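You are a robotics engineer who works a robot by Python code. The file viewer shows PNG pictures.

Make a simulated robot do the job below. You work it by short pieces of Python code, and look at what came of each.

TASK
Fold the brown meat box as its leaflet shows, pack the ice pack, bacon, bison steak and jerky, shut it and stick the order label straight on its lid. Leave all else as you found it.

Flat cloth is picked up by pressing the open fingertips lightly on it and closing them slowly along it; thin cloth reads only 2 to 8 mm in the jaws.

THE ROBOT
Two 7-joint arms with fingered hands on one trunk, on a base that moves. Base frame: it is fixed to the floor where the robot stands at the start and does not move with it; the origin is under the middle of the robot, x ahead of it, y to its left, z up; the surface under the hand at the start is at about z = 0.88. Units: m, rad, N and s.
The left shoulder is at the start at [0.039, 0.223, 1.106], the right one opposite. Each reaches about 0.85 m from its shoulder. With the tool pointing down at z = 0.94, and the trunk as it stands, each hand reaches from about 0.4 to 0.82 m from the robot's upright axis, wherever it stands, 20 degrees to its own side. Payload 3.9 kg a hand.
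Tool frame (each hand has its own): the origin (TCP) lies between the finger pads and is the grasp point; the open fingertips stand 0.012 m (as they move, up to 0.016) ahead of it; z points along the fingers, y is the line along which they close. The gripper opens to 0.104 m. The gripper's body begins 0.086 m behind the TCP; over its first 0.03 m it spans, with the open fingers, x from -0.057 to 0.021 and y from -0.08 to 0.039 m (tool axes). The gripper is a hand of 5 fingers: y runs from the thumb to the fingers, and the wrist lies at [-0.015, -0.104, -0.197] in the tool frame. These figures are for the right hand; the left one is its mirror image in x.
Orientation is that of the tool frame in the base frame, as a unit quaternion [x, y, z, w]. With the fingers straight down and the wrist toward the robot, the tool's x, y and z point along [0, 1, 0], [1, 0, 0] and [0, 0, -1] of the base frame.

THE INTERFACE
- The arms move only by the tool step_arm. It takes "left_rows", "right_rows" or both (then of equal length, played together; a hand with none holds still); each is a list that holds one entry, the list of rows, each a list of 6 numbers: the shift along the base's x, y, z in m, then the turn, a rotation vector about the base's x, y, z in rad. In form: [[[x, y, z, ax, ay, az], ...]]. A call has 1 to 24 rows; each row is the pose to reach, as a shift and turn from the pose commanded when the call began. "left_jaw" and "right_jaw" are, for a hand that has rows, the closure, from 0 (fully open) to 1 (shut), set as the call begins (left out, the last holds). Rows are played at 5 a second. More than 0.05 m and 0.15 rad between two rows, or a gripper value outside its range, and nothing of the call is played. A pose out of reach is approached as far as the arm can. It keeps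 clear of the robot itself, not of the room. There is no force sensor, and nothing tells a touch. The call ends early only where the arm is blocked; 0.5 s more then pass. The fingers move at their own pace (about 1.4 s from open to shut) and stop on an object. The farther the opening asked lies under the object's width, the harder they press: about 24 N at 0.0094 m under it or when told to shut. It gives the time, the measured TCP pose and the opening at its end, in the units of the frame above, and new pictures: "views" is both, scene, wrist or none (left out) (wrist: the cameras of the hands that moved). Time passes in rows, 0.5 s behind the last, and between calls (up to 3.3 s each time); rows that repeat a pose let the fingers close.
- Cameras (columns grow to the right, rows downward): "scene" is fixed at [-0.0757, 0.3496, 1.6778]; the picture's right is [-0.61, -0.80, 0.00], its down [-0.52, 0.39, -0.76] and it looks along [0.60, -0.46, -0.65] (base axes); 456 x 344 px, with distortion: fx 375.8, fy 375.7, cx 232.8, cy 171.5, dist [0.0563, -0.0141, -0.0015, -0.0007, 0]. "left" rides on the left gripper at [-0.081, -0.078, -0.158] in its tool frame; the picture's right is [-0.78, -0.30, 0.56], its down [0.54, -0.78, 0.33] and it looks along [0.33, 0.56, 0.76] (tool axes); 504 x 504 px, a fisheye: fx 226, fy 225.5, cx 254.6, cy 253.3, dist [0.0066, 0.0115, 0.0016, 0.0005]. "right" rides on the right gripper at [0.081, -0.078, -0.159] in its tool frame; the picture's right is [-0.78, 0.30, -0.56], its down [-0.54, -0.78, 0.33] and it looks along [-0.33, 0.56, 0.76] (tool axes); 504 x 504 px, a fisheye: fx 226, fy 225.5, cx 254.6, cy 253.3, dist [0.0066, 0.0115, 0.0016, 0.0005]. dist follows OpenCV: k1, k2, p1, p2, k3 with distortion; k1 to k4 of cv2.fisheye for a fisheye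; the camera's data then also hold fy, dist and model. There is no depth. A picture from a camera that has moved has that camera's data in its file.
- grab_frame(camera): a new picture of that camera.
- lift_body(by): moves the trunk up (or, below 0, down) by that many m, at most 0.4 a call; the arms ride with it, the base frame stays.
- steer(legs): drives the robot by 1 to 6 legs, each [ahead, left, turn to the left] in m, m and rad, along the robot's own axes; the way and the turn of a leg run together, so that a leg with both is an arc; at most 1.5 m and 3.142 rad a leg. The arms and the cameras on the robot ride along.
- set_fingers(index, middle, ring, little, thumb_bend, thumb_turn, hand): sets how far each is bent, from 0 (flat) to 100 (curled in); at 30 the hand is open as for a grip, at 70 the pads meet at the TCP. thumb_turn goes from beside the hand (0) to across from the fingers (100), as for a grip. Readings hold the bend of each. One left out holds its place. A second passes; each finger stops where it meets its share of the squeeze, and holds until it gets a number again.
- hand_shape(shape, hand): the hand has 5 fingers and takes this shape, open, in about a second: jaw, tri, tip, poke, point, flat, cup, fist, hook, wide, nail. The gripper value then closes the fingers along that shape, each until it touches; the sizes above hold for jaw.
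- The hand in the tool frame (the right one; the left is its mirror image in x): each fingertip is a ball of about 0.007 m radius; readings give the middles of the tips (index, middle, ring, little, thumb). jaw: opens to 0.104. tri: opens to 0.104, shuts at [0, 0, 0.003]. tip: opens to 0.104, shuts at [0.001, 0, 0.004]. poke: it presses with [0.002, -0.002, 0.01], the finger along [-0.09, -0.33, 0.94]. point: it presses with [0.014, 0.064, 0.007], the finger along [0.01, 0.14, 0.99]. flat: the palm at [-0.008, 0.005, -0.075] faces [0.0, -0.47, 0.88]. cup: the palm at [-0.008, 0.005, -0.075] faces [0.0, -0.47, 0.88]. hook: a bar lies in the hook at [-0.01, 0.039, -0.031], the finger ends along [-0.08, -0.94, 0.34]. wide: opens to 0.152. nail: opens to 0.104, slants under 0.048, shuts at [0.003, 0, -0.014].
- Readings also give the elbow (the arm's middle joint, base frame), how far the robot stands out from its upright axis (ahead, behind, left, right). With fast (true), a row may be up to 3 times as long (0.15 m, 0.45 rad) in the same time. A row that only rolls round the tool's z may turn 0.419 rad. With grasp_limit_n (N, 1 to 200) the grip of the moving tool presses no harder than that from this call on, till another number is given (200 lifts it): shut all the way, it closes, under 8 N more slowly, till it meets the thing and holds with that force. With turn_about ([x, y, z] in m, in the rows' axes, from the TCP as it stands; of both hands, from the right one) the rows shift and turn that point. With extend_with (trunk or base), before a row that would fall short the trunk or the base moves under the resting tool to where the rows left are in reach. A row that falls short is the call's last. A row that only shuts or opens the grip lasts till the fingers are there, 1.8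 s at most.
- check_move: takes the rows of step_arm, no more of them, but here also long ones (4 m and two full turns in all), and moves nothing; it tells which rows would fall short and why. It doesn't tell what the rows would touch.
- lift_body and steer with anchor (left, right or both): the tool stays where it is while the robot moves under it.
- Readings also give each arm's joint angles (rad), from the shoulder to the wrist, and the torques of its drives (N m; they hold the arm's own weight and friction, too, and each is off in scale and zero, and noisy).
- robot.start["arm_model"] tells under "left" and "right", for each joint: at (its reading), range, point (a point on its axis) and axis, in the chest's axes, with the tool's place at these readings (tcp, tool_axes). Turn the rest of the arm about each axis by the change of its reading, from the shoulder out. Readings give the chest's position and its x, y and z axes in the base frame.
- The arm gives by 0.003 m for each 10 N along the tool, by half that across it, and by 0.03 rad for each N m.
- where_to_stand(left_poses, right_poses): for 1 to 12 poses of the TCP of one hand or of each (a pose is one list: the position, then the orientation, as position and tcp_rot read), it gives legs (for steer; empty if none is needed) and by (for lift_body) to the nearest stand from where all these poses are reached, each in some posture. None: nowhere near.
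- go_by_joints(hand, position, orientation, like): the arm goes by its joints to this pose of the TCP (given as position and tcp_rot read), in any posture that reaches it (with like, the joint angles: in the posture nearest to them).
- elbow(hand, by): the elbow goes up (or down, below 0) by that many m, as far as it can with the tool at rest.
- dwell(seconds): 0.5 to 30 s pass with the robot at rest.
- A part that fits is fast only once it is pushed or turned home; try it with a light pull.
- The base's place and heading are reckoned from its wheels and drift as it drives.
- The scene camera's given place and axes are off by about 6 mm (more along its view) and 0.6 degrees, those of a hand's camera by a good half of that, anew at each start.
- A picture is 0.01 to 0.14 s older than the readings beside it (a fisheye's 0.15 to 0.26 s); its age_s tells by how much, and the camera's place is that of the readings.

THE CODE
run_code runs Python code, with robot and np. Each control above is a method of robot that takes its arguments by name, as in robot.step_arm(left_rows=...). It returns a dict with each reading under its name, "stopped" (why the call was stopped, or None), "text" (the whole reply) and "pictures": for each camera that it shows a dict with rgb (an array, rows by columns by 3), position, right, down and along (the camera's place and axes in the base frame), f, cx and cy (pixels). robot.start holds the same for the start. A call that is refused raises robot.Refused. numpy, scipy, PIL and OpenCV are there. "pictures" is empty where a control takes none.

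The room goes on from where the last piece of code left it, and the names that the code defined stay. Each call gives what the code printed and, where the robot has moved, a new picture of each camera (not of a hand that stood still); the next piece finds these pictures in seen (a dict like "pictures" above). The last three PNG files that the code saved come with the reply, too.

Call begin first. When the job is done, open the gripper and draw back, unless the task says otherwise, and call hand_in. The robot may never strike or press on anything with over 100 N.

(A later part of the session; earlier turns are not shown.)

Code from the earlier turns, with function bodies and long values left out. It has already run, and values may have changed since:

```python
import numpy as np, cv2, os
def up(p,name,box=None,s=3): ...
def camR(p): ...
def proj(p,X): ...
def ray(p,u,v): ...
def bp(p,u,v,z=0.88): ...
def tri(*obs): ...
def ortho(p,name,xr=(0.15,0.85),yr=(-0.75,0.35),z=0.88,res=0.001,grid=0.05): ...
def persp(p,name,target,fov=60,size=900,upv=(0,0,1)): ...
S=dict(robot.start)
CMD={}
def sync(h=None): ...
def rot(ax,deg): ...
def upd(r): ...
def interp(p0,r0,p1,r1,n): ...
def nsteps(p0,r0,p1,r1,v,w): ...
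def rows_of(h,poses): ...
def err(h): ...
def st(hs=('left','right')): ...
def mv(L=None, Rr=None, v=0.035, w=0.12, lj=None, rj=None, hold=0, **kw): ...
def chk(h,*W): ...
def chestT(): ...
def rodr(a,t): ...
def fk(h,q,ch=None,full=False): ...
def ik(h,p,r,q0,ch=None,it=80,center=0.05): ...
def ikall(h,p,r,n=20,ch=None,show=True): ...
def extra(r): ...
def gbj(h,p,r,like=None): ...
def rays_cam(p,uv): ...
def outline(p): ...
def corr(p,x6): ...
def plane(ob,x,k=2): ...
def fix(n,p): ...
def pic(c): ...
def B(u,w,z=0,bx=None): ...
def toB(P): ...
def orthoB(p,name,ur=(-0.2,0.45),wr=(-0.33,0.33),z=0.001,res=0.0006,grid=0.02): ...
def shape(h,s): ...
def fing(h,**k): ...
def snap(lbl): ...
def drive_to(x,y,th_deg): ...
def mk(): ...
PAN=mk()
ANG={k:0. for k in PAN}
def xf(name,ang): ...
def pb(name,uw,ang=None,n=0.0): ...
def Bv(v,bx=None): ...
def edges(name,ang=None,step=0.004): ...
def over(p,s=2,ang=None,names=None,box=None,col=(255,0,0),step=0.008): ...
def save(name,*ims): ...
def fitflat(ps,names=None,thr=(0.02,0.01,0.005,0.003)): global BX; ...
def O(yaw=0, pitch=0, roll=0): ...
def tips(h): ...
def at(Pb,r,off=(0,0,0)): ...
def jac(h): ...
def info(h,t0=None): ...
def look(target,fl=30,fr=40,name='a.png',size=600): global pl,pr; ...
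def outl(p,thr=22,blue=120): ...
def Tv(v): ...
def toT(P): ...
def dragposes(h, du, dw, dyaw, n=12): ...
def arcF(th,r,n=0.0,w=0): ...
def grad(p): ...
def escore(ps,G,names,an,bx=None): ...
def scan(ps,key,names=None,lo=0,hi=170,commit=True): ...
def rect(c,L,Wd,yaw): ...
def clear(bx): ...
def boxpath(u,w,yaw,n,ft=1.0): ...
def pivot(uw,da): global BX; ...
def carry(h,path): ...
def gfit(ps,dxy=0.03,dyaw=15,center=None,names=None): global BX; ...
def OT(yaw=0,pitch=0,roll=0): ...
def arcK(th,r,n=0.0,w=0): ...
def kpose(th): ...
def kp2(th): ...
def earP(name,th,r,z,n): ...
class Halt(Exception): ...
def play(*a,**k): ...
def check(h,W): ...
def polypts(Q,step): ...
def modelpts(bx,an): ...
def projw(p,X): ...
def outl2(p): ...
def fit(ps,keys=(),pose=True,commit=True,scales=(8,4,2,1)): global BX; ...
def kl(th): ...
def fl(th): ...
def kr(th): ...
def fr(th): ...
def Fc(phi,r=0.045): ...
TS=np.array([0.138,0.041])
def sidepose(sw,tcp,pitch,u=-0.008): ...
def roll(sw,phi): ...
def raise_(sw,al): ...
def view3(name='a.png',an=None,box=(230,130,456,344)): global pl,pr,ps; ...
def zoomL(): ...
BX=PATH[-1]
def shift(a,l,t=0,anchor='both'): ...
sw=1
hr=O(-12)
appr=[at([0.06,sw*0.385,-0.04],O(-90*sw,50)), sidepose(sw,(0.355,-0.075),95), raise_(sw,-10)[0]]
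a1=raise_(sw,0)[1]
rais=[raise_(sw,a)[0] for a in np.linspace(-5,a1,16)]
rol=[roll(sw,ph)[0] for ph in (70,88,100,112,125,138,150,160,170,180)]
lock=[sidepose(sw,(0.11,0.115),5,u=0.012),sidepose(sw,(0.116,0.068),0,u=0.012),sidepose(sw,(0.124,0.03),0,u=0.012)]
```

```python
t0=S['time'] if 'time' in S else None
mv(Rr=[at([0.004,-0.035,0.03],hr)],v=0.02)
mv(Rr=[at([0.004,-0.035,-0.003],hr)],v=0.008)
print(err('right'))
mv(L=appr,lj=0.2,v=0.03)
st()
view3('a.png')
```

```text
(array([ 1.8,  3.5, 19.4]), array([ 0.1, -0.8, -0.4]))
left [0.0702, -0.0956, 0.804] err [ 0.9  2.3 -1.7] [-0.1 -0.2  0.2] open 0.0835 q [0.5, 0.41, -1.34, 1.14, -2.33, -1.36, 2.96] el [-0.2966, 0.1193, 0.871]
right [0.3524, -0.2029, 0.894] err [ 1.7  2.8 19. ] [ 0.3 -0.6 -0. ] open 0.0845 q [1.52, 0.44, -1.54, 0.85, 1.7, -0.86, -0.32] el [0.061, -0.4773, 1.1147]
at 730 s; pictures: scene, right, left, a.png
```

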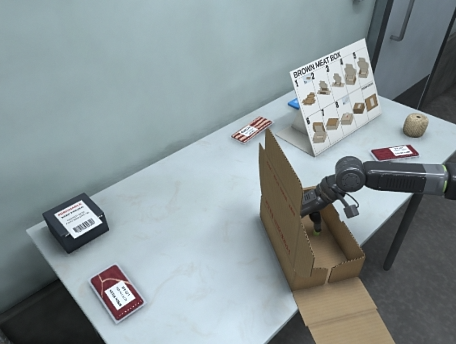

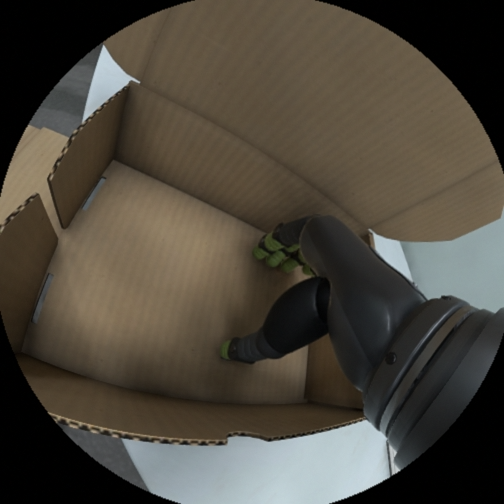

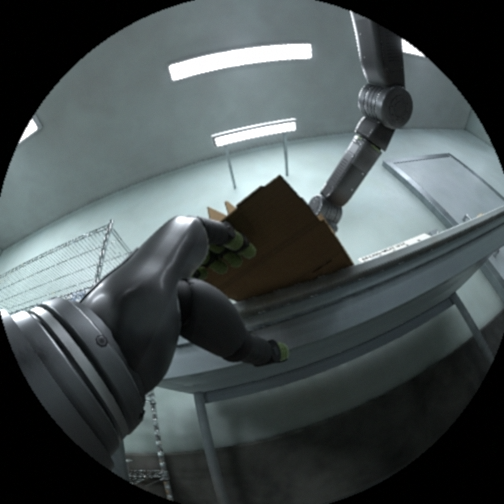

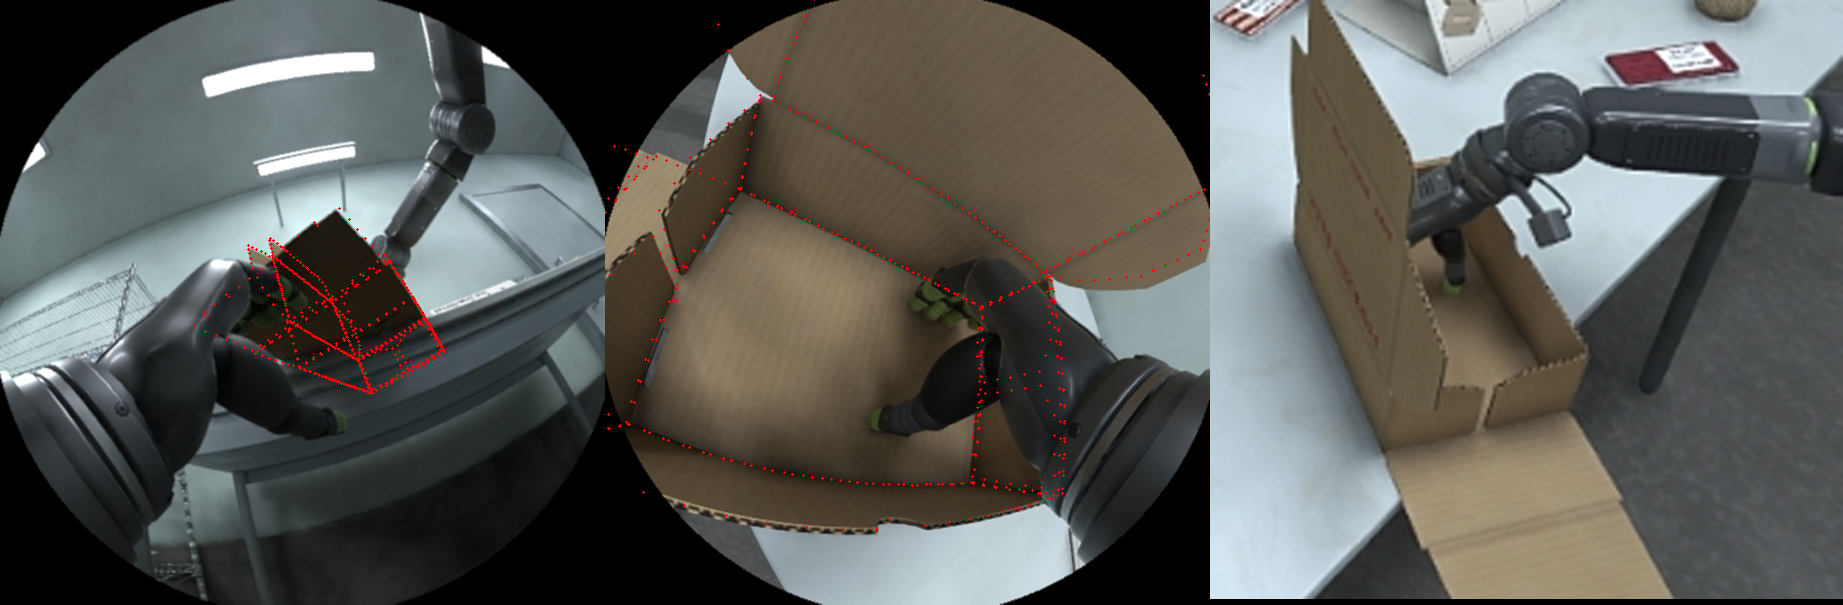

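```python
mv(L=rais[:12],v=0.02)
st()
view3('a.png',{'Sl':np.linspace(-5,a1,16)[11]-2})
```

```text
left [0.1483, -0.1306, 0.9607] err [-0.7  1.5 -1.2] [-0.1  0.  -0.1] open 0.0827 q [0.61, 0.51, -1.05, 1.79, -1.75, -0.46, 2.4] el [-0.2796, 0.1603, 0.8996]
right [0.3523, -0.2026, 0.8937] err [ 1.6  3.1 18.7] [ 0.2 -0.7 -0. ] open 0.0822 q [1.52, 0.44, -1.54, 0.86, 1.7, -0.86, -0.32] el [0.0615, -0.4816, 1.1152]
at 733 s; pictures: scene, left, a.png
```

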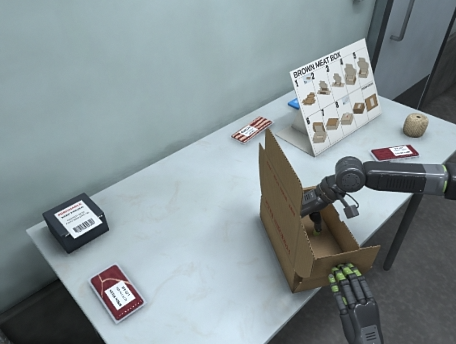

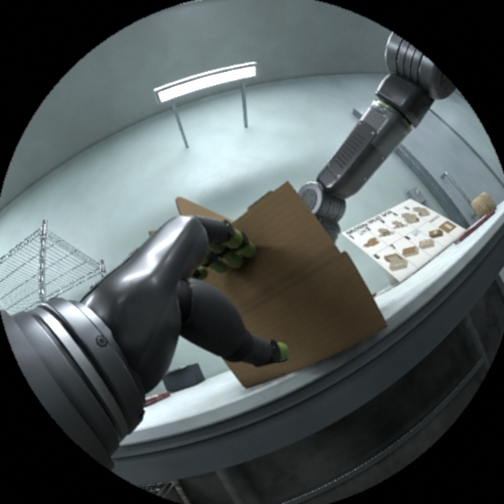

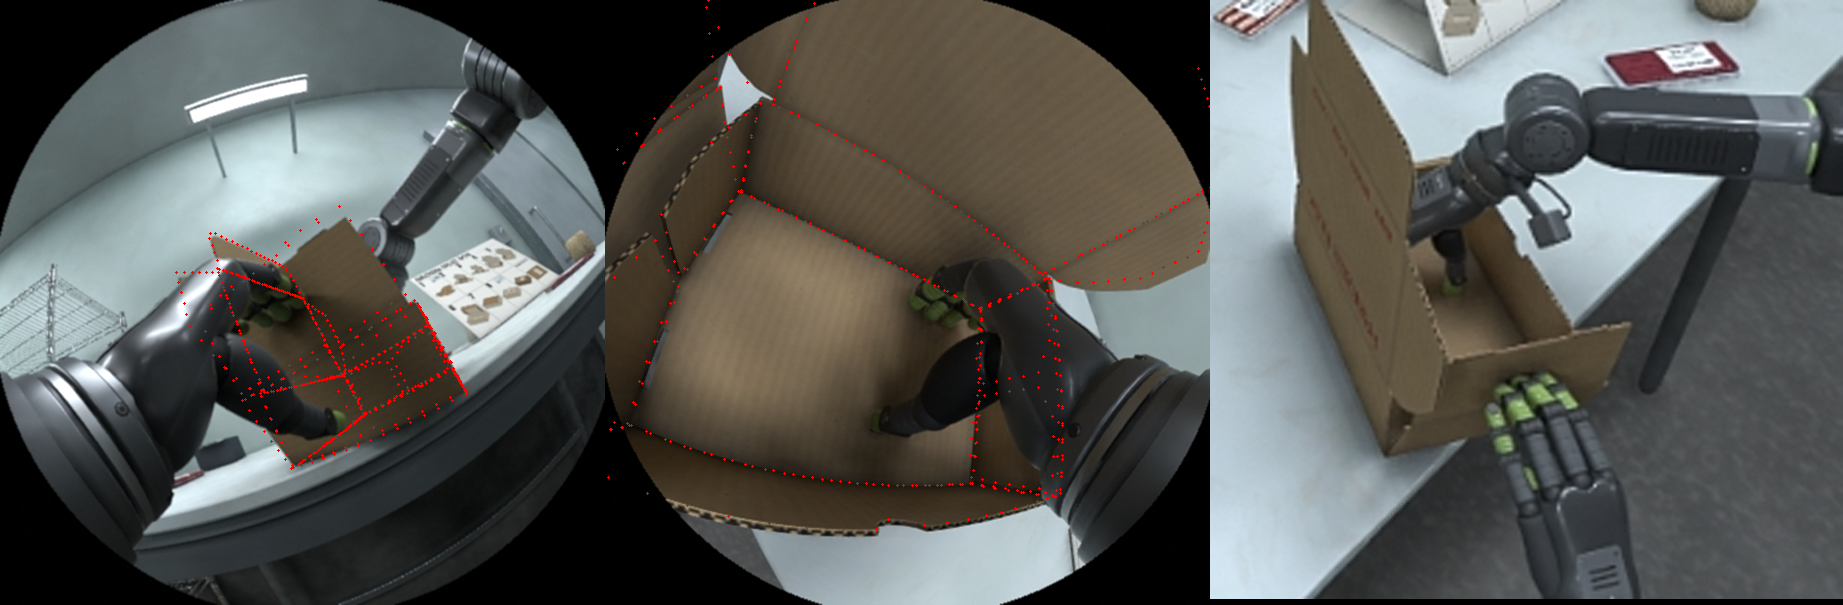

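```python
mv(L=rais[12:],v=0.02)
print(err('left'))
for ph in (70,88,100):
    P,j=roll(sw,ph); mv(L=P,lj=float(np.clip(j,0,1)),v=0.01); e=err('left'); print(ph,round(j,2),e,S['left_opening'] if 'left_opening' in S else '')
    if np.linalg.norm(e[0])>9: break
st()
view3('a.png',{'Sl':90,'Ml':60,'Il':40})
```

```text
(array([-0.4,  1.9, -0.4]), array([-0.2, -0.3,  0.1]))
70 0.25 (array([ 0.1,  3.8, -3. ]), array([-0.1, -0.2,  0. ])) 0.0756
88 0.32 (array([ 0.8,  2.2, -1.6]), array([-0.1, -0. ,  0.2])) 0.0648
100 0.37 (array([-0.6,  3. , -0.6]), array([-0.1, -0.5,  0.4])) 0.0677
left [0.2131, -0.1569, 0.9458] err [-0.6  3.  -0.6] [-0.1 -0.5  0.4] open 0.0677 q [1.36, 0.45, -1.58, 1.73, 0.03, -0.6, 1.37] el [-0.1501, 0.1789, 1.0616]
right [0.3517, -0.2025, 0.8926] err [ 1.   3.2 17.6] [ 0.2 -0.7 -0. ] open 0.0825 q [1.52, 0.44, -1.54, 0.86, 1.7, -0.86, -0.32] el [0.0638, -0.482, 1.1143]
at 737 s; pictures: scene, left, a.png
```

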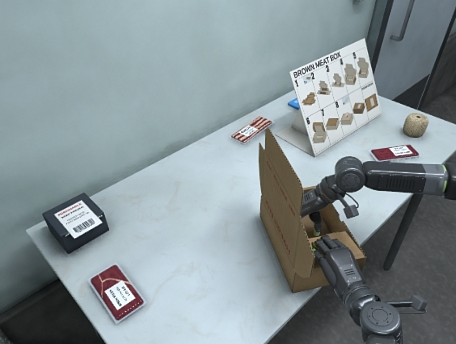

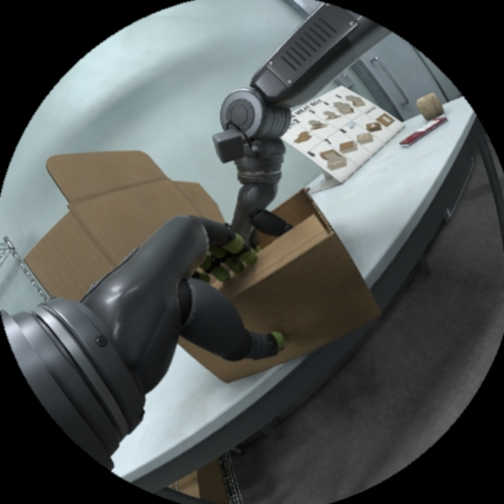

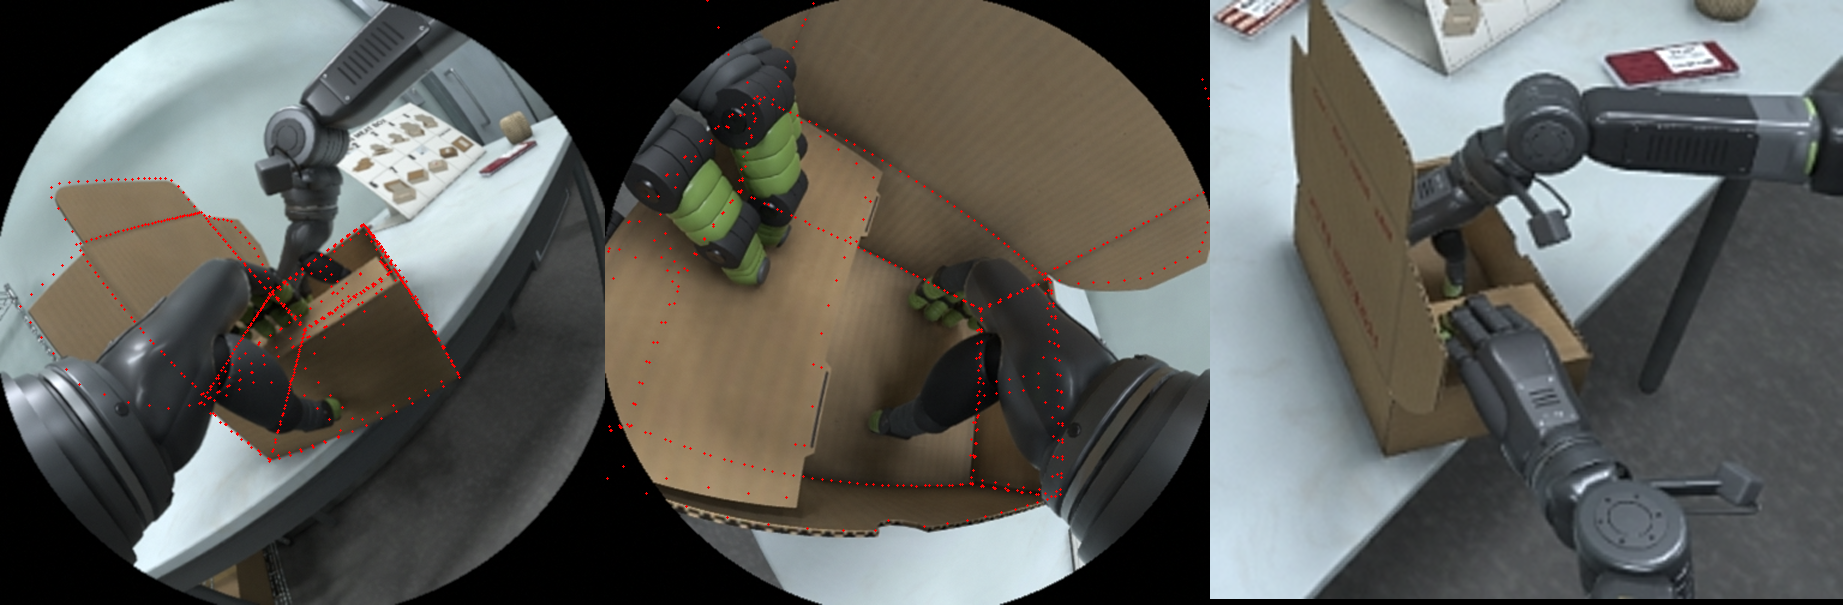

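```python
for ph in (112,125,138,150,160,170,180):
    P,j=roll(sw,ph); mv(L=P,lj=float(np.clip(j,0,1)),v=0.01); e=err('left'); print(ph,round(j,2),e,S['left_opening'])
    if abs(e[0][2])>7 or np.linalg.norm(e[0])>11: break
st()
view3('a.png',{'Sl':90,'Ml':90,'Il':88})
```

```text
112 0.43 (array([ 0.6,  1.2, -1. ]), array([-0.1, -0.2,  0.4])) 0.0585
125 0.5 (array([ 1.7,  3.3, -0.9]), array([ 0.1, -0.2, -0. ])) 0.0492
138 0.58 (array([ 0.8,  1.7, -0.1]), array([-0.2, -0.2, -0.1])) 0.0444
150 0.66 (array([ 1.6,  2. , -1.1]), array([-0.1, -0.2, -0.1])) 0.0391
160 0.73 (array([ 0.3,  2.4, -1.8]), array([ 0. ,  0. , -0.1])) 0.033
170 0.81 (array([ 2.2,  0.7, -0.3]), array([-0.2, -0.4,  0.1])) 0.025
180 0.88 (array([ 5.1, -1.1,  1.6]), array([-0.2, -0.9, -0. ])) 0.023
left [0.2044, -0.1548, 0.9233] err [ 5.1 -1.1  1.6] [-0.2 -0.9 -0. ] open 0.023 q [1.86, 0.16, -1.98, 1.38, 1.49, -0.7, 0.64] el [-0.0959, 0.1004, 1.2074]
right [0.352, -0.2025, 0.8925] err [ 1.3  3.2 17.5] [ 0.3 -0.6  0.1] open 0.0819 q [1.53, 0.44, -1.54, 0.87, 1.7, -0.86, -0.31] el [0.0636, -0.4783, 1.1113]
at 743 s; pictures: scene, left, a.png
```

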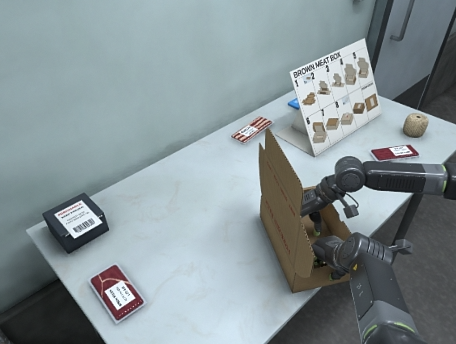

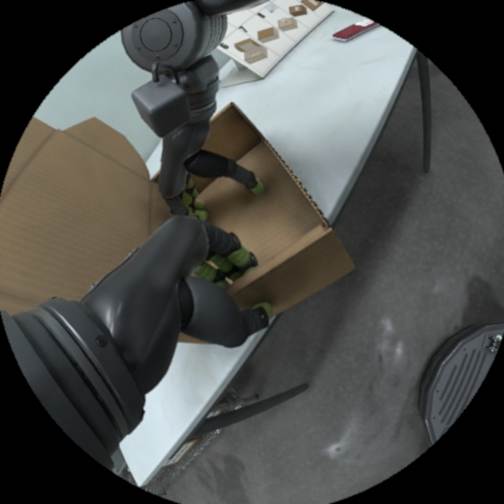

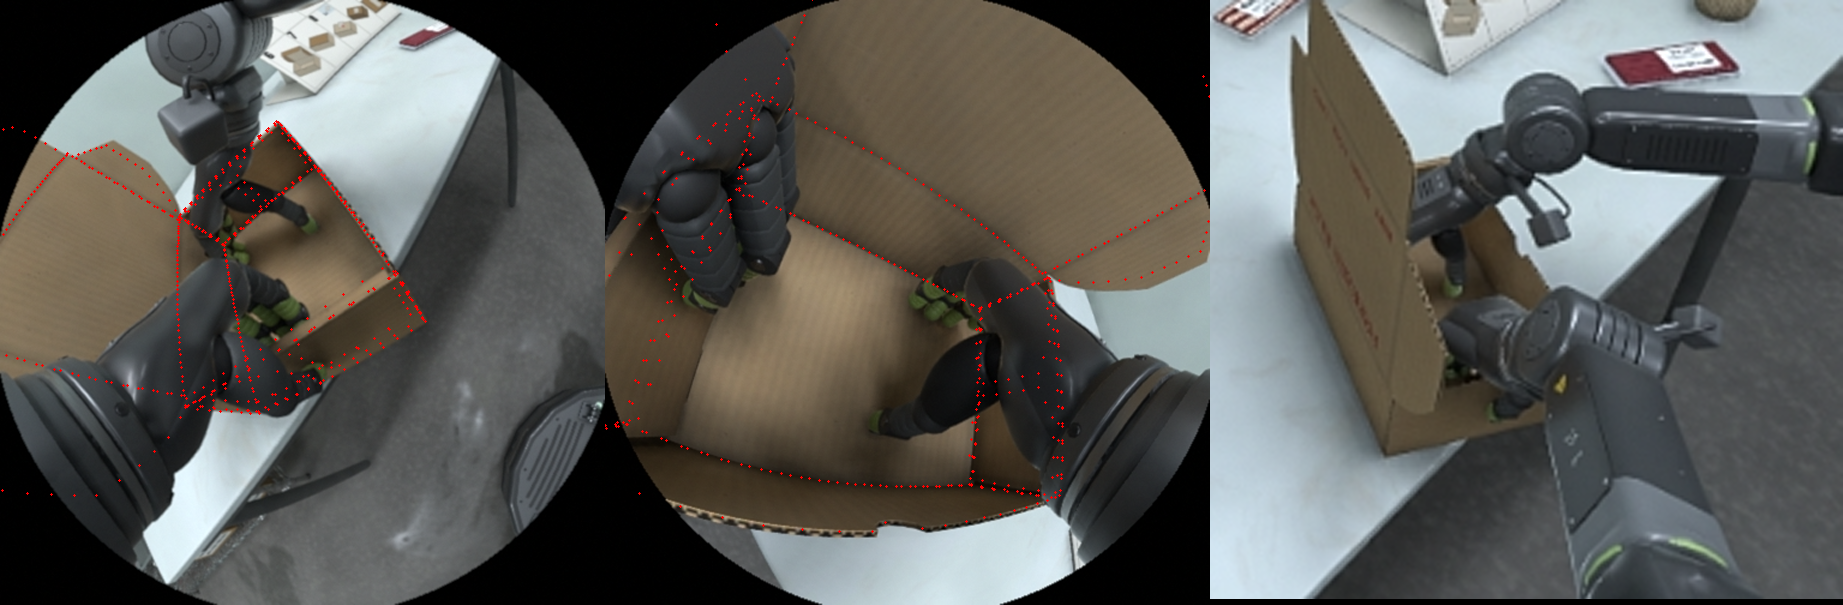

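```python
mv(L=(None,None),lj=1.0,hold=4)
st(); tips('left')
pr=pic('right'); pl=pic('left')
save('a.png',persp(pr,None,Bv([-0.02,0.115,0.02]),60,700) if False else cv2.resize(pr['rgb'][150:450,0:250],None,fx=3,fy=3,interpolation=cv2.INTER_CUBIC),cv2.resize(pl['rgb'][130:430,150:400],None,fx=3,fy=3,interpolation=cv2.INTER_CUBIC))
```

```text
left [0.2042, -0.1545, 0.9233] err [ 4.9 -0.8  1.6] [-0.1 -0.9 -0. ] open 0.0227 q [1.86, 0.16, -1.98, 1.38, 1.49, -0.7, 0.64] el [-0.0946, 0.0983, 1.2099]
right [0.352, -0.2025, 0.8925] err [ 1.3  3.2 17.5] [ 0.3 -0.6 -0. ] open 0.0819 q [1.53, 0.44, -1.54, 0.87, 1.7, -0.86, -0.31] el [0.0636, -0.4783, 1.1113]
at 744 s; pictures: scene, a.png
```

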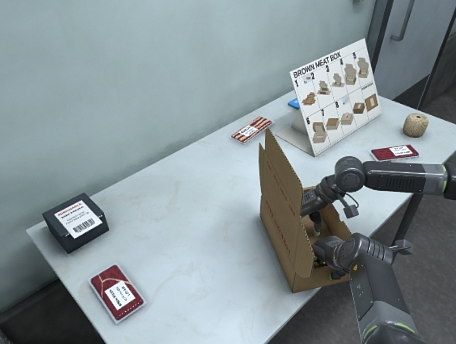

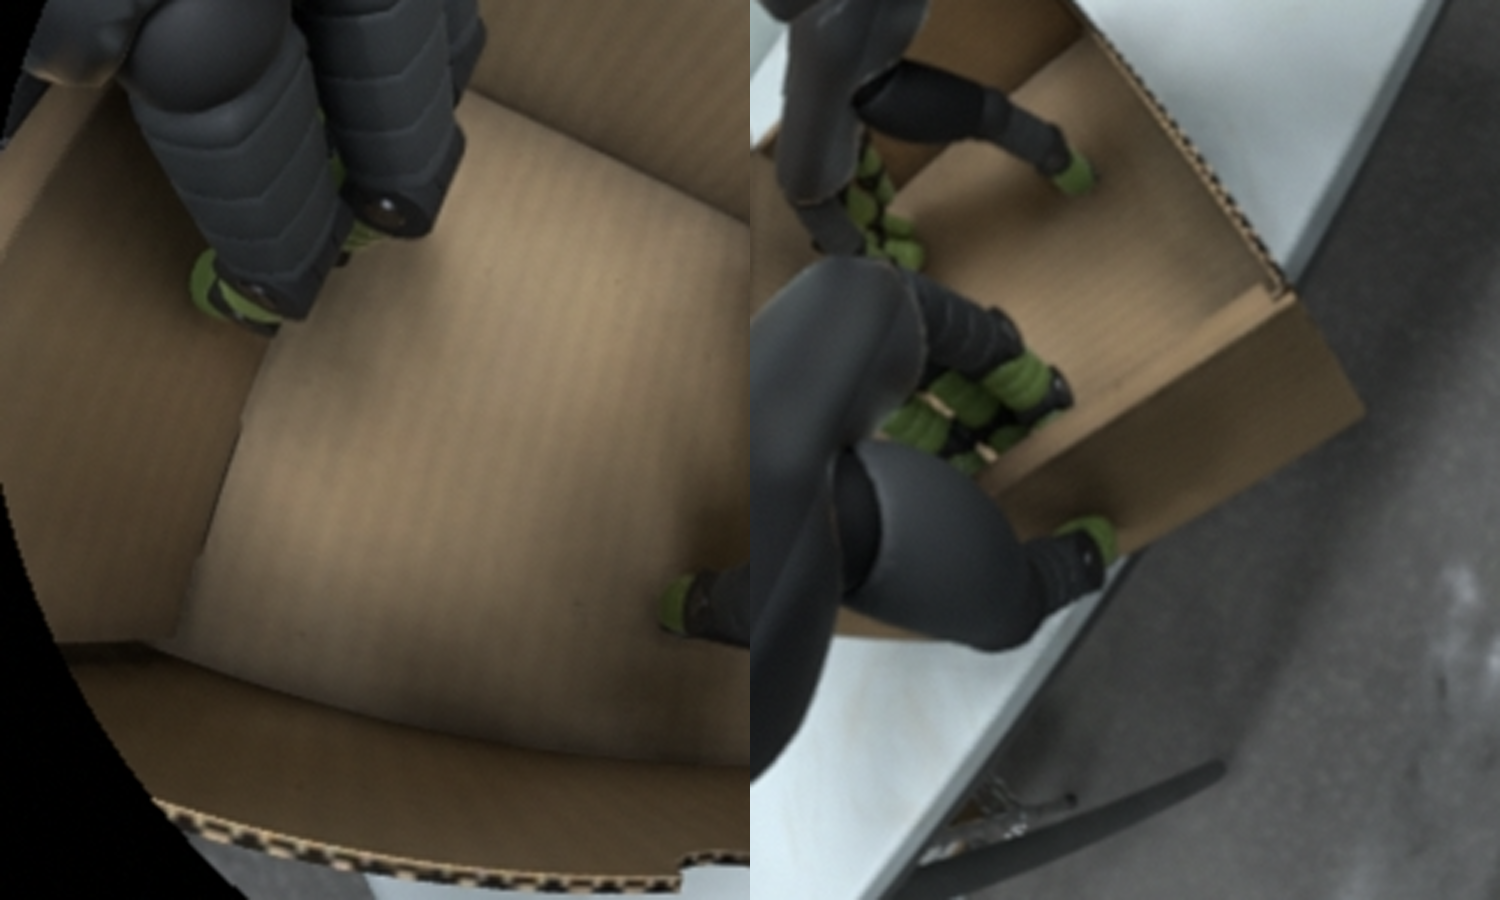

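```python
print(tips('left'))
print({k:PAN[k] for k in ('Sl','Ml','Il')} if isinstance(PAN,dict) else PAN)
a=persp(pr,None,Bv([-0.04,0.11,0.02]),fov=50,size=700)
b=persp(pl,None,Bv([-0.07,0.12,0.06]),fov=35,size=700)
save('a.png',over(a,1,{'Sl':90,'Ml':90,'Il':90},step=0.004),over(b,1,{'Sl':90,'Ml':90,'Il':90},step=0.004))
```

```text
[[ 0.21919061 -0.16745683  0.92029631]
 [ 0.22642676 -0.15315185  0.92037194]
 [ 0.23221273 -0.13693543  0.92376168]
 [ 0.23753657 -0.12339413  0.93523599]
 [ 0.19189699 -0.15017951  0.92094642]]
{'Sl': ('floor', (0, 0.1275), (1, 0), [(-0.0875, 0.1275), (-0.0875, 0.212), (0.0875, 0.212), (0.0875, 0.1275)]), 'Ml': ('Sl', (0, 0.212), (1, 0), [(-0.084, 0.212), (-0.084, 0.219), (0.084, 0.219), (0.084, 0.212)]), 'Il': ('Ml', (0, 0.219), (1, 0), [(-0.084, 0.219), (-0.081, 0.299), (-0.061, 0.299), (-0.061, 0.3025), (-0.031, 0.3025), (-0.031, 0.299), (0.031, 0.299), (0.031, 0.3025), (0.061, 0.3025), (0.061, 0.299), (0.081, 0.299), (0.084, 0.219)])}
at 744 s; pictures: a.png
```

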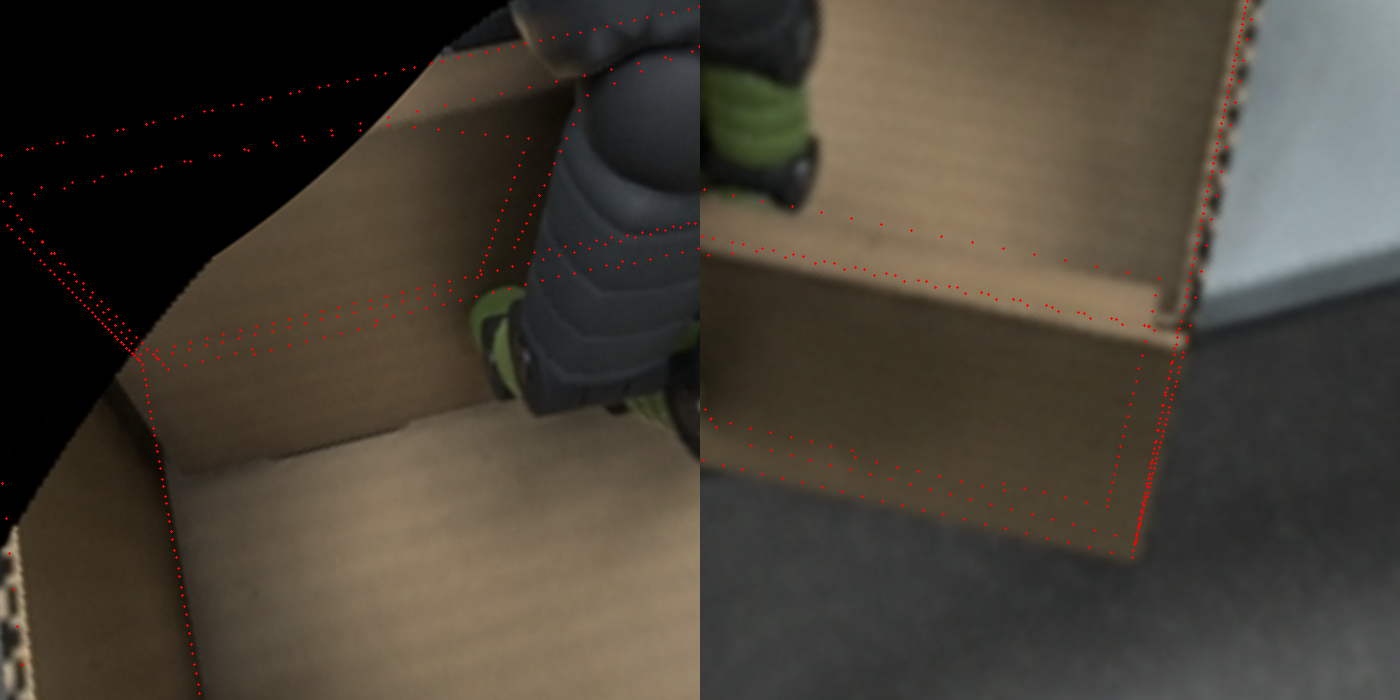

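```python
P0=roll(sw,180)[0]; print(toB(P0[0]), toB(tips('left')))
c=(Fc(180)+TS)/2; print(c, np.degrees(np.arctan2((Fc(180)-TS)[1],-(Fc(180)-TS)[0])))
for pt in (4,8,12):
    mv(L=sidepose(sw,(c[0]-0.002,c[1]),pt),w=0.04,hold=1); print(pt,err('left'),S['left_opening'])
    if S['left_opening']<0.011: break
pr=pic('right'); pl=pic('left')
a=persp(pr,None,Bv([-0.04,0.11,0.02]),fov=50,size=700)
b=persp(pl,None,Bv([-0.07,0.12,0.06]),fov=35,size=700)
save('a.png',over(a,1,{'Sl':90,'Ml':90,'Il':90},step=0.004),over(b,1,{'Sl':90,'Ml':90,'Il':90},step=0.004))
```

```text
[-0.008       0.12469341  0.04374947] [[-0.01279173  0.10094949  0.04229631]
 [ 0.00320786  0.09994577  0.04237194]
 [ 0.02039148  0.10102884  0.04576168]
 [ 0.03493472  0.10148086  0.05723599]
 [-0.00768745  0.1328461   0.04294642]]
[0.12475 0.04075] -1.0809241866606742
4 (array([2.9, 0.7, 3.8]), array([-0.1, -0.4, -0.1])) 0.0224
8 (array([2.8, 0.5, 3.4]), array([ 0.2, -0.2,  0.2])) 0.0224
12 (array([1.4, 1.2, 0.5]), array([ 0.1, -0. , -0.3])) 0.0224
at 746 s; pictures: scene, left, a.png
```

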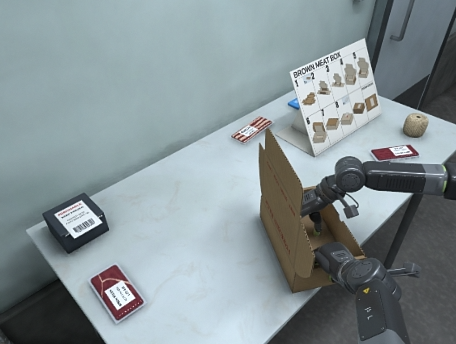

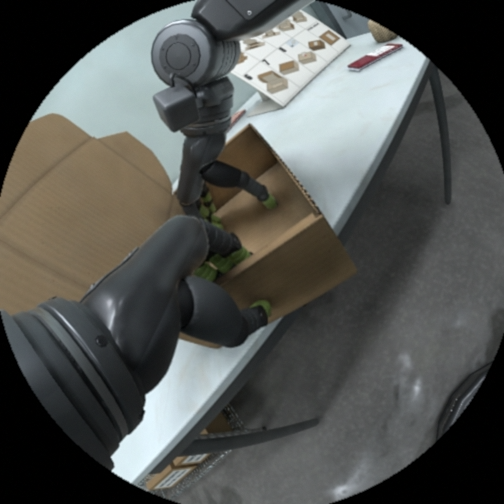

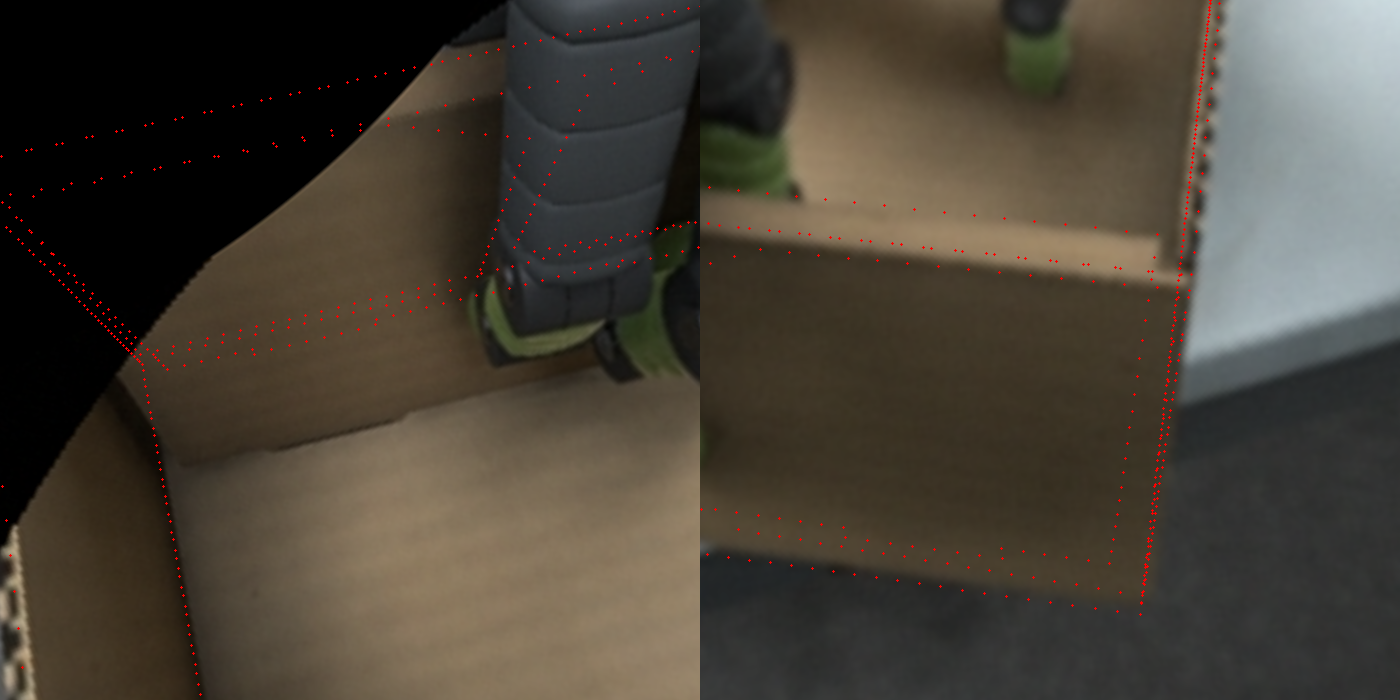

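```python
def rayB(p,u,v):
    o=np.array(p['position']); d=ray(p,u,v); d=np.array(d[1] if isinstance(d,tuple) else d); return toB(o),toB(o+d)-toB(o)
for nm,(u,v) in dict(lug1=(272,450),lug2=(397,422),corner=(182,465),top=(420,112),topout=(470,50)).items():
    o,d=rayB(a,u,v)
    print(nm,o.round(4),[ (o+d*(z-o[2])/d[2]).round(4) for z in ((0.0025,0.006,0.01) if nm[:3]!='top' else (0.08,0.085,0.09))])
for nm,(u,v) in dict(Min=(458,237),Mout=(458,272),Sout=(485,285),Sbot=(447,605)).items():
    o,d=rayB(b,u,v); print(nm,o.round(4),[(o+d*(z-o[2])/d[2]).round(4) for z in ((0.08,0.085,0.09) if nm!='Sbot' else (0,))])
print(toB(tips('left')))
```

```text
lug1 [-0.052   0.0628  0.1721] [array([-0.0617,  0.0967,  0.0025]), array([-0.0615,  0.096 ,  0.006 ]), array([-0.0613,  0.0952,  0.01  ])]
lug2 [-0.052   0.0628  0.1721] [array([-0.0324,  0.0959,  0.0025]), array([-0.0328,  0.0952,  0.006 ]), array([-0.0333,  0.0944,  0.01  ])]
corner [-0.052   0.0628  0.1721] [array([-0.0822,  0.0983,  0.0025]), array([-0.0815,  0.0976,  0.006 ]), array([-0.0808,  0.0968,  0.01  ])]
top [-0.052   0.0628  0.1721] [array([-0.0262,  0.1236,  0.08  ]), array([-0.0276,  0.1203,  0.085 ]), array([-0.029,  0.117,  0.09 ])]
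topout [-0.052   0.0628  0.1721] [array([-0.0161,  0.1321,  0.08  ]), array([-0.018 ,  0.1283,  0.085 ]), array([-0.02  ,  0.1246,  0.09  ])]
Min [-0.087   0.2279  0.1801] [array([-0.084 ,  0.1154,  0.08  ]), array([-0.0841,  0.1211,  0.085 ]), array([-0.0843,  0.1267,  0.09  ])]
Mout [-0.087   0.2279  0.1801] [array([-0.0846,  0.1222,  0.08  ]), array([-0.0847,  0.1275,  0.085 ]), array([-0.0848,  0.1328,  0.09  ])]
Sout [-0.087   0.2279  0.1801] [array([-0.0882,  0.1241,  0.08  ]), array([-0.0882,  0.1293,  0.085 ]), array([-0.0881,  0.1345,  0.09  ])]
Sbot [-0.087   0.2279  0.1801] [array([-0.0886,  0.1251,  0.    ])]
[[-0.01263183  0.10285786  0.0437806 ]
 [ 0.00505983  0.10160573  0.04507963]
 [ 0.02085901  0.10260843  0.04876074]
 [ 0.0358604   0.10630706  0.05933137]
 [-0.00637379  0.13257779  0.04043054]]
at 746 s; pictures: none, as the robot has not moved
```

```python
r=mv(L=(None,None),lj=1.0,hold=4,grasp_limit_n=200)
print(S['text'][:3000])
pr=pic('right'); pl=pic('left')
def sv():
    global pr,pl,a,b
    pr=pic('right'); pl=pic('left')
    a=persp(pr,None,Bv([-0.02,0.11,0.02]),fov=60,size=700)
    b=persp(pl,None,Bv([-0.07,0.12,0.06]),fov=35,size=700)
    save('a.png',over(a,1,{'Sl':90,'Ml':90,'Il':90},names=['floor','Il','Ml'],step=0.006),over(b,1,{'Sl':90,'Ml':90,'Il':90},names=['floor','Sl','Ml'],step=0.006))
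sv()
```

```text
clock: 747.4
left_position: [0.2019, -0.1531, 0.9221]
left_tcp_rot: [0.832, 0.545, 0.059, 0.087]
left_opening: 0.0228
left_shape: jaw
left_bend: [61.0, 61.0, 61.0, 63.0, 64.0, 100.0]
left_fingertips: [[-0.0062, 0.0192, 0.0045], [0.0115, 0.0206, 0.0035], [0.0276, 0.0201, 0.0004], [0.0429, 0.0185, -0.013], [-0.0001, -0.0106, 0.0016]]
left_joint angles: [1.841, 0.267, -2.004, 1.569, 1.007, -0.557, 1.049]
left_joint torques: [14.52, 0.62, 3.92, -0.28, 0.24, 0.21, 0.02]
left_elbow: [-0.1104, 0.1307, 1.1978]
right_position: [0.3518, -0.2025, 0.8925]
right_tcp_rot: [0.303, 0.953, 0.004, 0.004]
right_opening: 0.0819
right_shape: jaw
right_bend: [38.0, 39.0, 38.0, 39.0, 38.0, 98.0]
right_fingertips: [[0.006, 0.0492, 0.0034], [-0.0105, 0.0466, 0.003], [-0.0272, 0.0496, 0.0003], [-0.0432, 0.0484, -0.0145], [0.0005, -0.0507, 0.0033]]
right_joint angles: [1.536, 0.443, -1.545, 0.869, 1.696, -0.864, -0.309]
right_joint torques: [1.85, 1.48, -3.03, 0.13, -1.14, -1.21, -0.27]
right_elbow: [0.0636, -0.4783, 1.1113]
left joints allow a turn about the tool's z of: [0.175, -2.269]
trunk travel left (down, up): [-0.262, 0.129]
robot x, y, heading: [-0.351, -0.2466, 0.293]
stands out: [0.764, 0.39, 0.365, 0.409]
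chest position: [-0.3652, -0.2533, 1.1435]
chest axes: [[0.9549, 0.2901, -0.0634], [-0.2907, 0.9568, -0.0003], [0.0606, 0.0187, 0.998]]
at 747 s; pictures: scene, a.png
```

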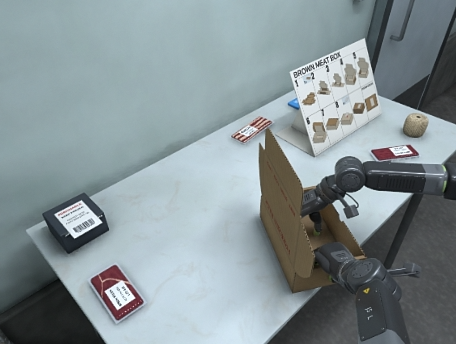

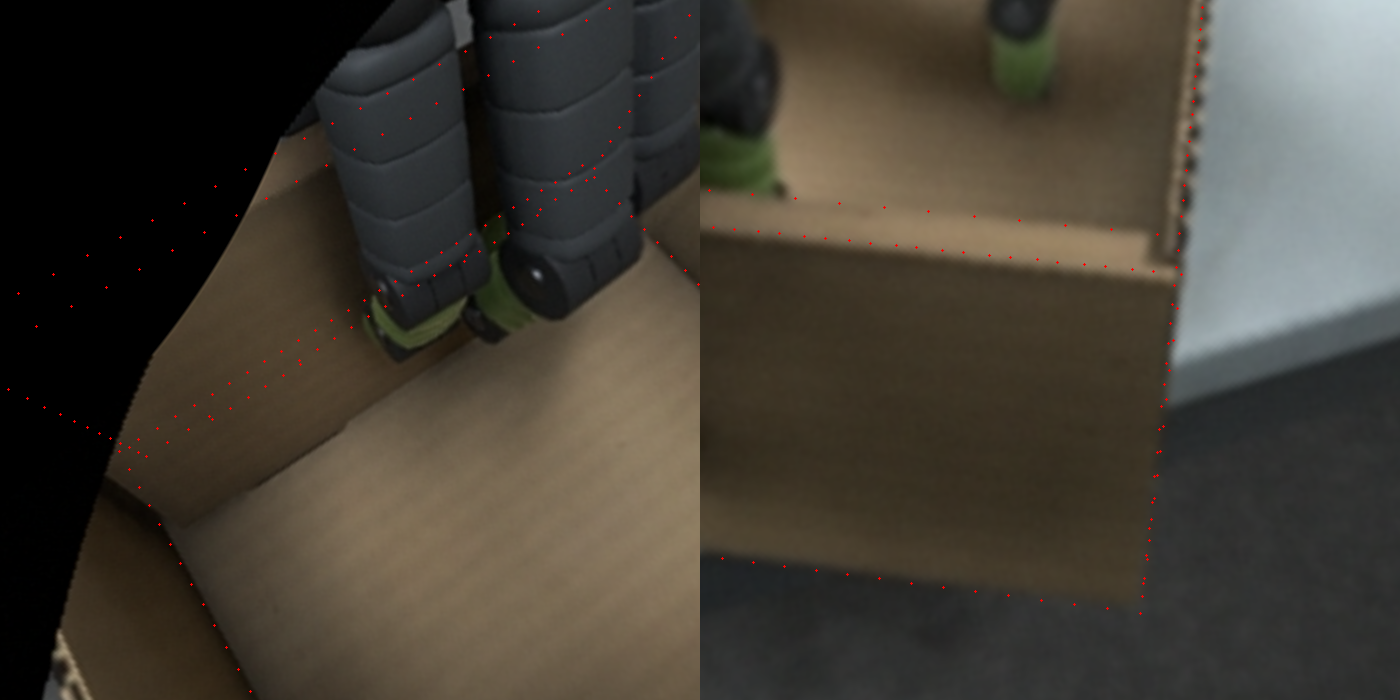

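```python
for pt,dz in ((18,0.0015),(24,0.003),(30,0.0045)):
    mv(L=sidepose(sw,(c[0]-0.003,c[1]+dz),pt),w=0.04,hold=1); print(pt,err('left'),S['left_opening'],toB(tips('left'))[[0,1,4]].round(4).tolist())
    if S['left_opening']<0.013: break
sv()
```

```text
18 (array([ 0.4,  1.5, -0.1]), array([ 0.2,  0.3, -0.2])) 0.0218 [[-0.0126, 0.1062, 0.0478], [0.006, 0.1047, 0.0476], [-0.0065, 0.1325, 0.0403]]
24 (array([-0.5,  1.7, -1.5]), array([ 0.5,  0.5, -0.5])) 0.0217 [[-0.0123, 0.1088, 0.0484], [0.0032, 0.1075, 0.0496], [-0.0056, 0.1328, 0.0409]]
30 (array([ 0. ,  0.9, -2.1]), array([ 0.1,  0.9, -0.9])) 0.0208 [[-0.0134, 0.1082, 0.0502], [0.0039, 0.1079, 0.0518], [-0.007, 0.133, 0.0396]]
at 751 s; pictures: scene, left, a.png
```

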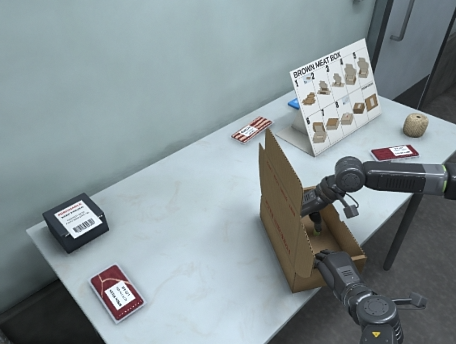

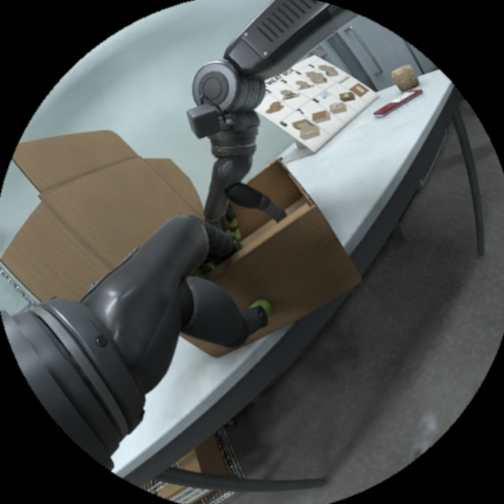

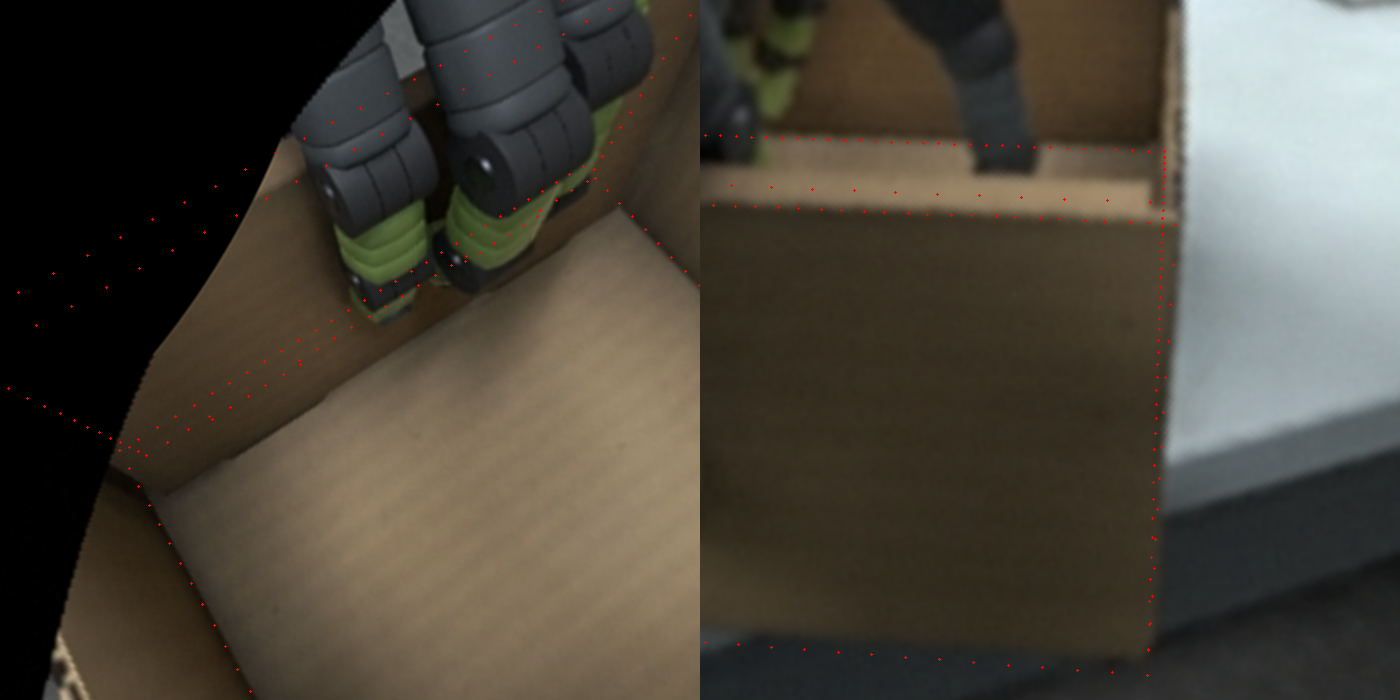

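```python
for pt,dz in ((36,0.0055),(42,0.0065)):
    mv(L=sidepose(sw,(c[0]-0.002,c[1]+dz),pt),w=0.04,hold=1); print(pt,err('left'),S['left_opening'],toB(tips('left'))[[0,1,4]].round(4).tolist())
sv()
```

```text
36 (array([ 0.5,  1.9, -1.2]), array([ 0.6,  1.3, -0.8])) 0.0214 [[-0.0119, 0.1099, 0.0542], [0.005, 0.1098, 0.0551], [-0.0056, 0.1338, 0.0395]]
42 (array([ 3.5,  1.7, -1.4]), array([ 1.3,  2.5, -0.4])) 0.0227 [[-0.0116, 0.1072, 0.0566], [0.0061, 0.1079, 0.0569], [-0.0048, 0.1313, 0.0364]]
at 753 s; pictures: scene, left, a.png
```

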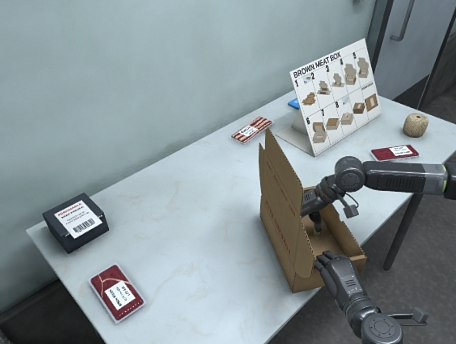

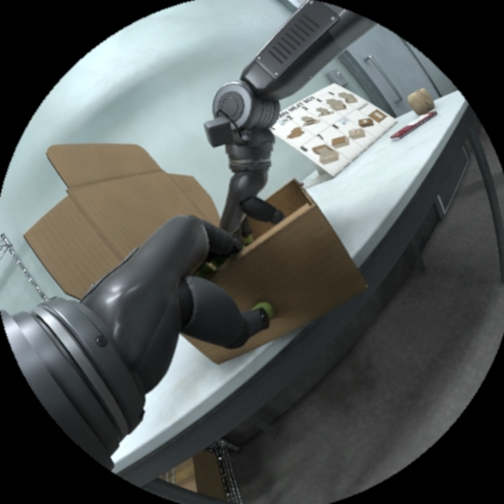

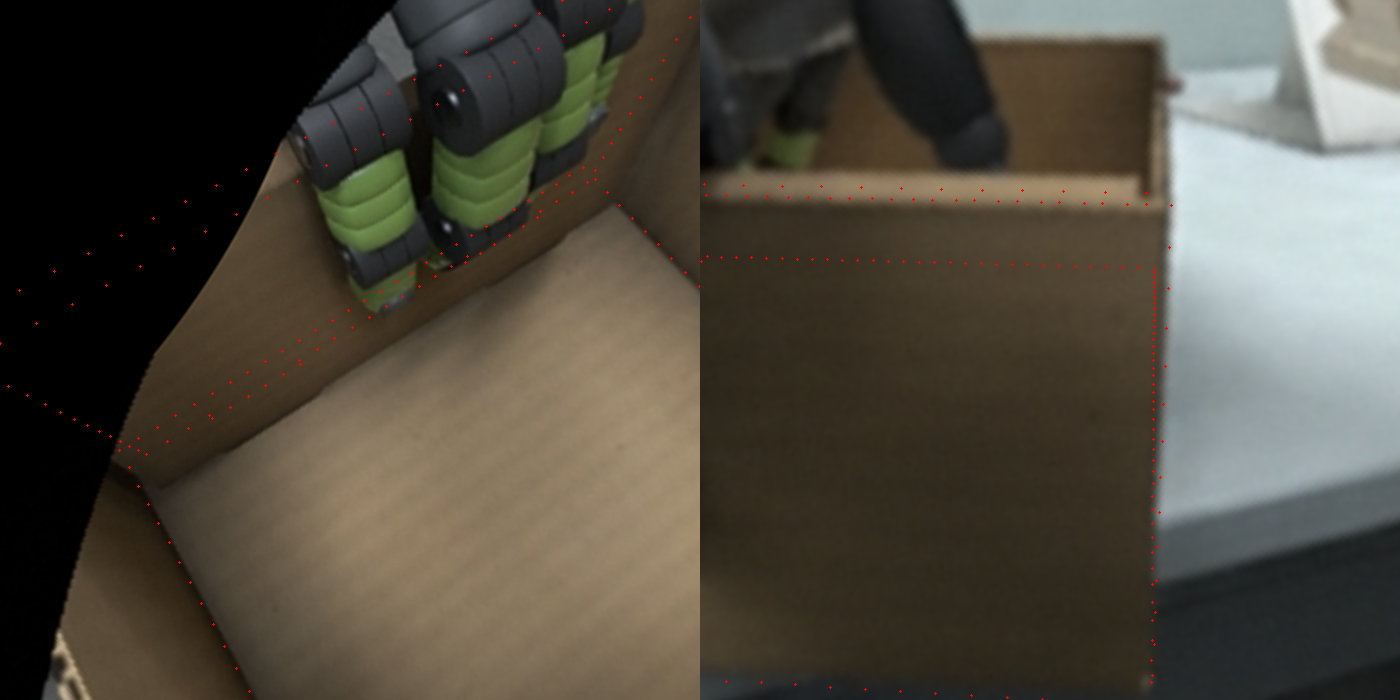

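```python
mv(L=sidepose(sw,(0.121,0.046),34),lj=0.66,w=0.06,hold=1); print(err('left'),S['left_opening'])
mv(L=sidepose(sw,(0.119,0.036),0),w=0.08,v=0.01,hold=1); print(err('left'),S['left_opening'])
mv(L=sidepose(sw,(0.123,0.034),2),lj=1.0,w=0.03,v=0.001,hold=2); print(err('left'),S['left_opening'],toB(tips('left'))[[0,1,4]].round(4).tolist())
sv()
```

```text
(array([ 0.4,  1.3, -0.6]), array([-0.1, -0.3,  0. ])) 0.035
(array([0.6, 0.4, 0.7]), array([-0.3, -0.2, -0.2])) 0.035
(array([ 1.3, -0.9, -0.4]), array([ 0. , -0.2, -0. ])) 0.0064 [[-0.0121, 0.1128, 0.0332], [0.0011, 0.1126, 0.0331], [-0.0085, 0.1313, 0.0345]]
at 759 s; pictures: scene, left, a.png
```

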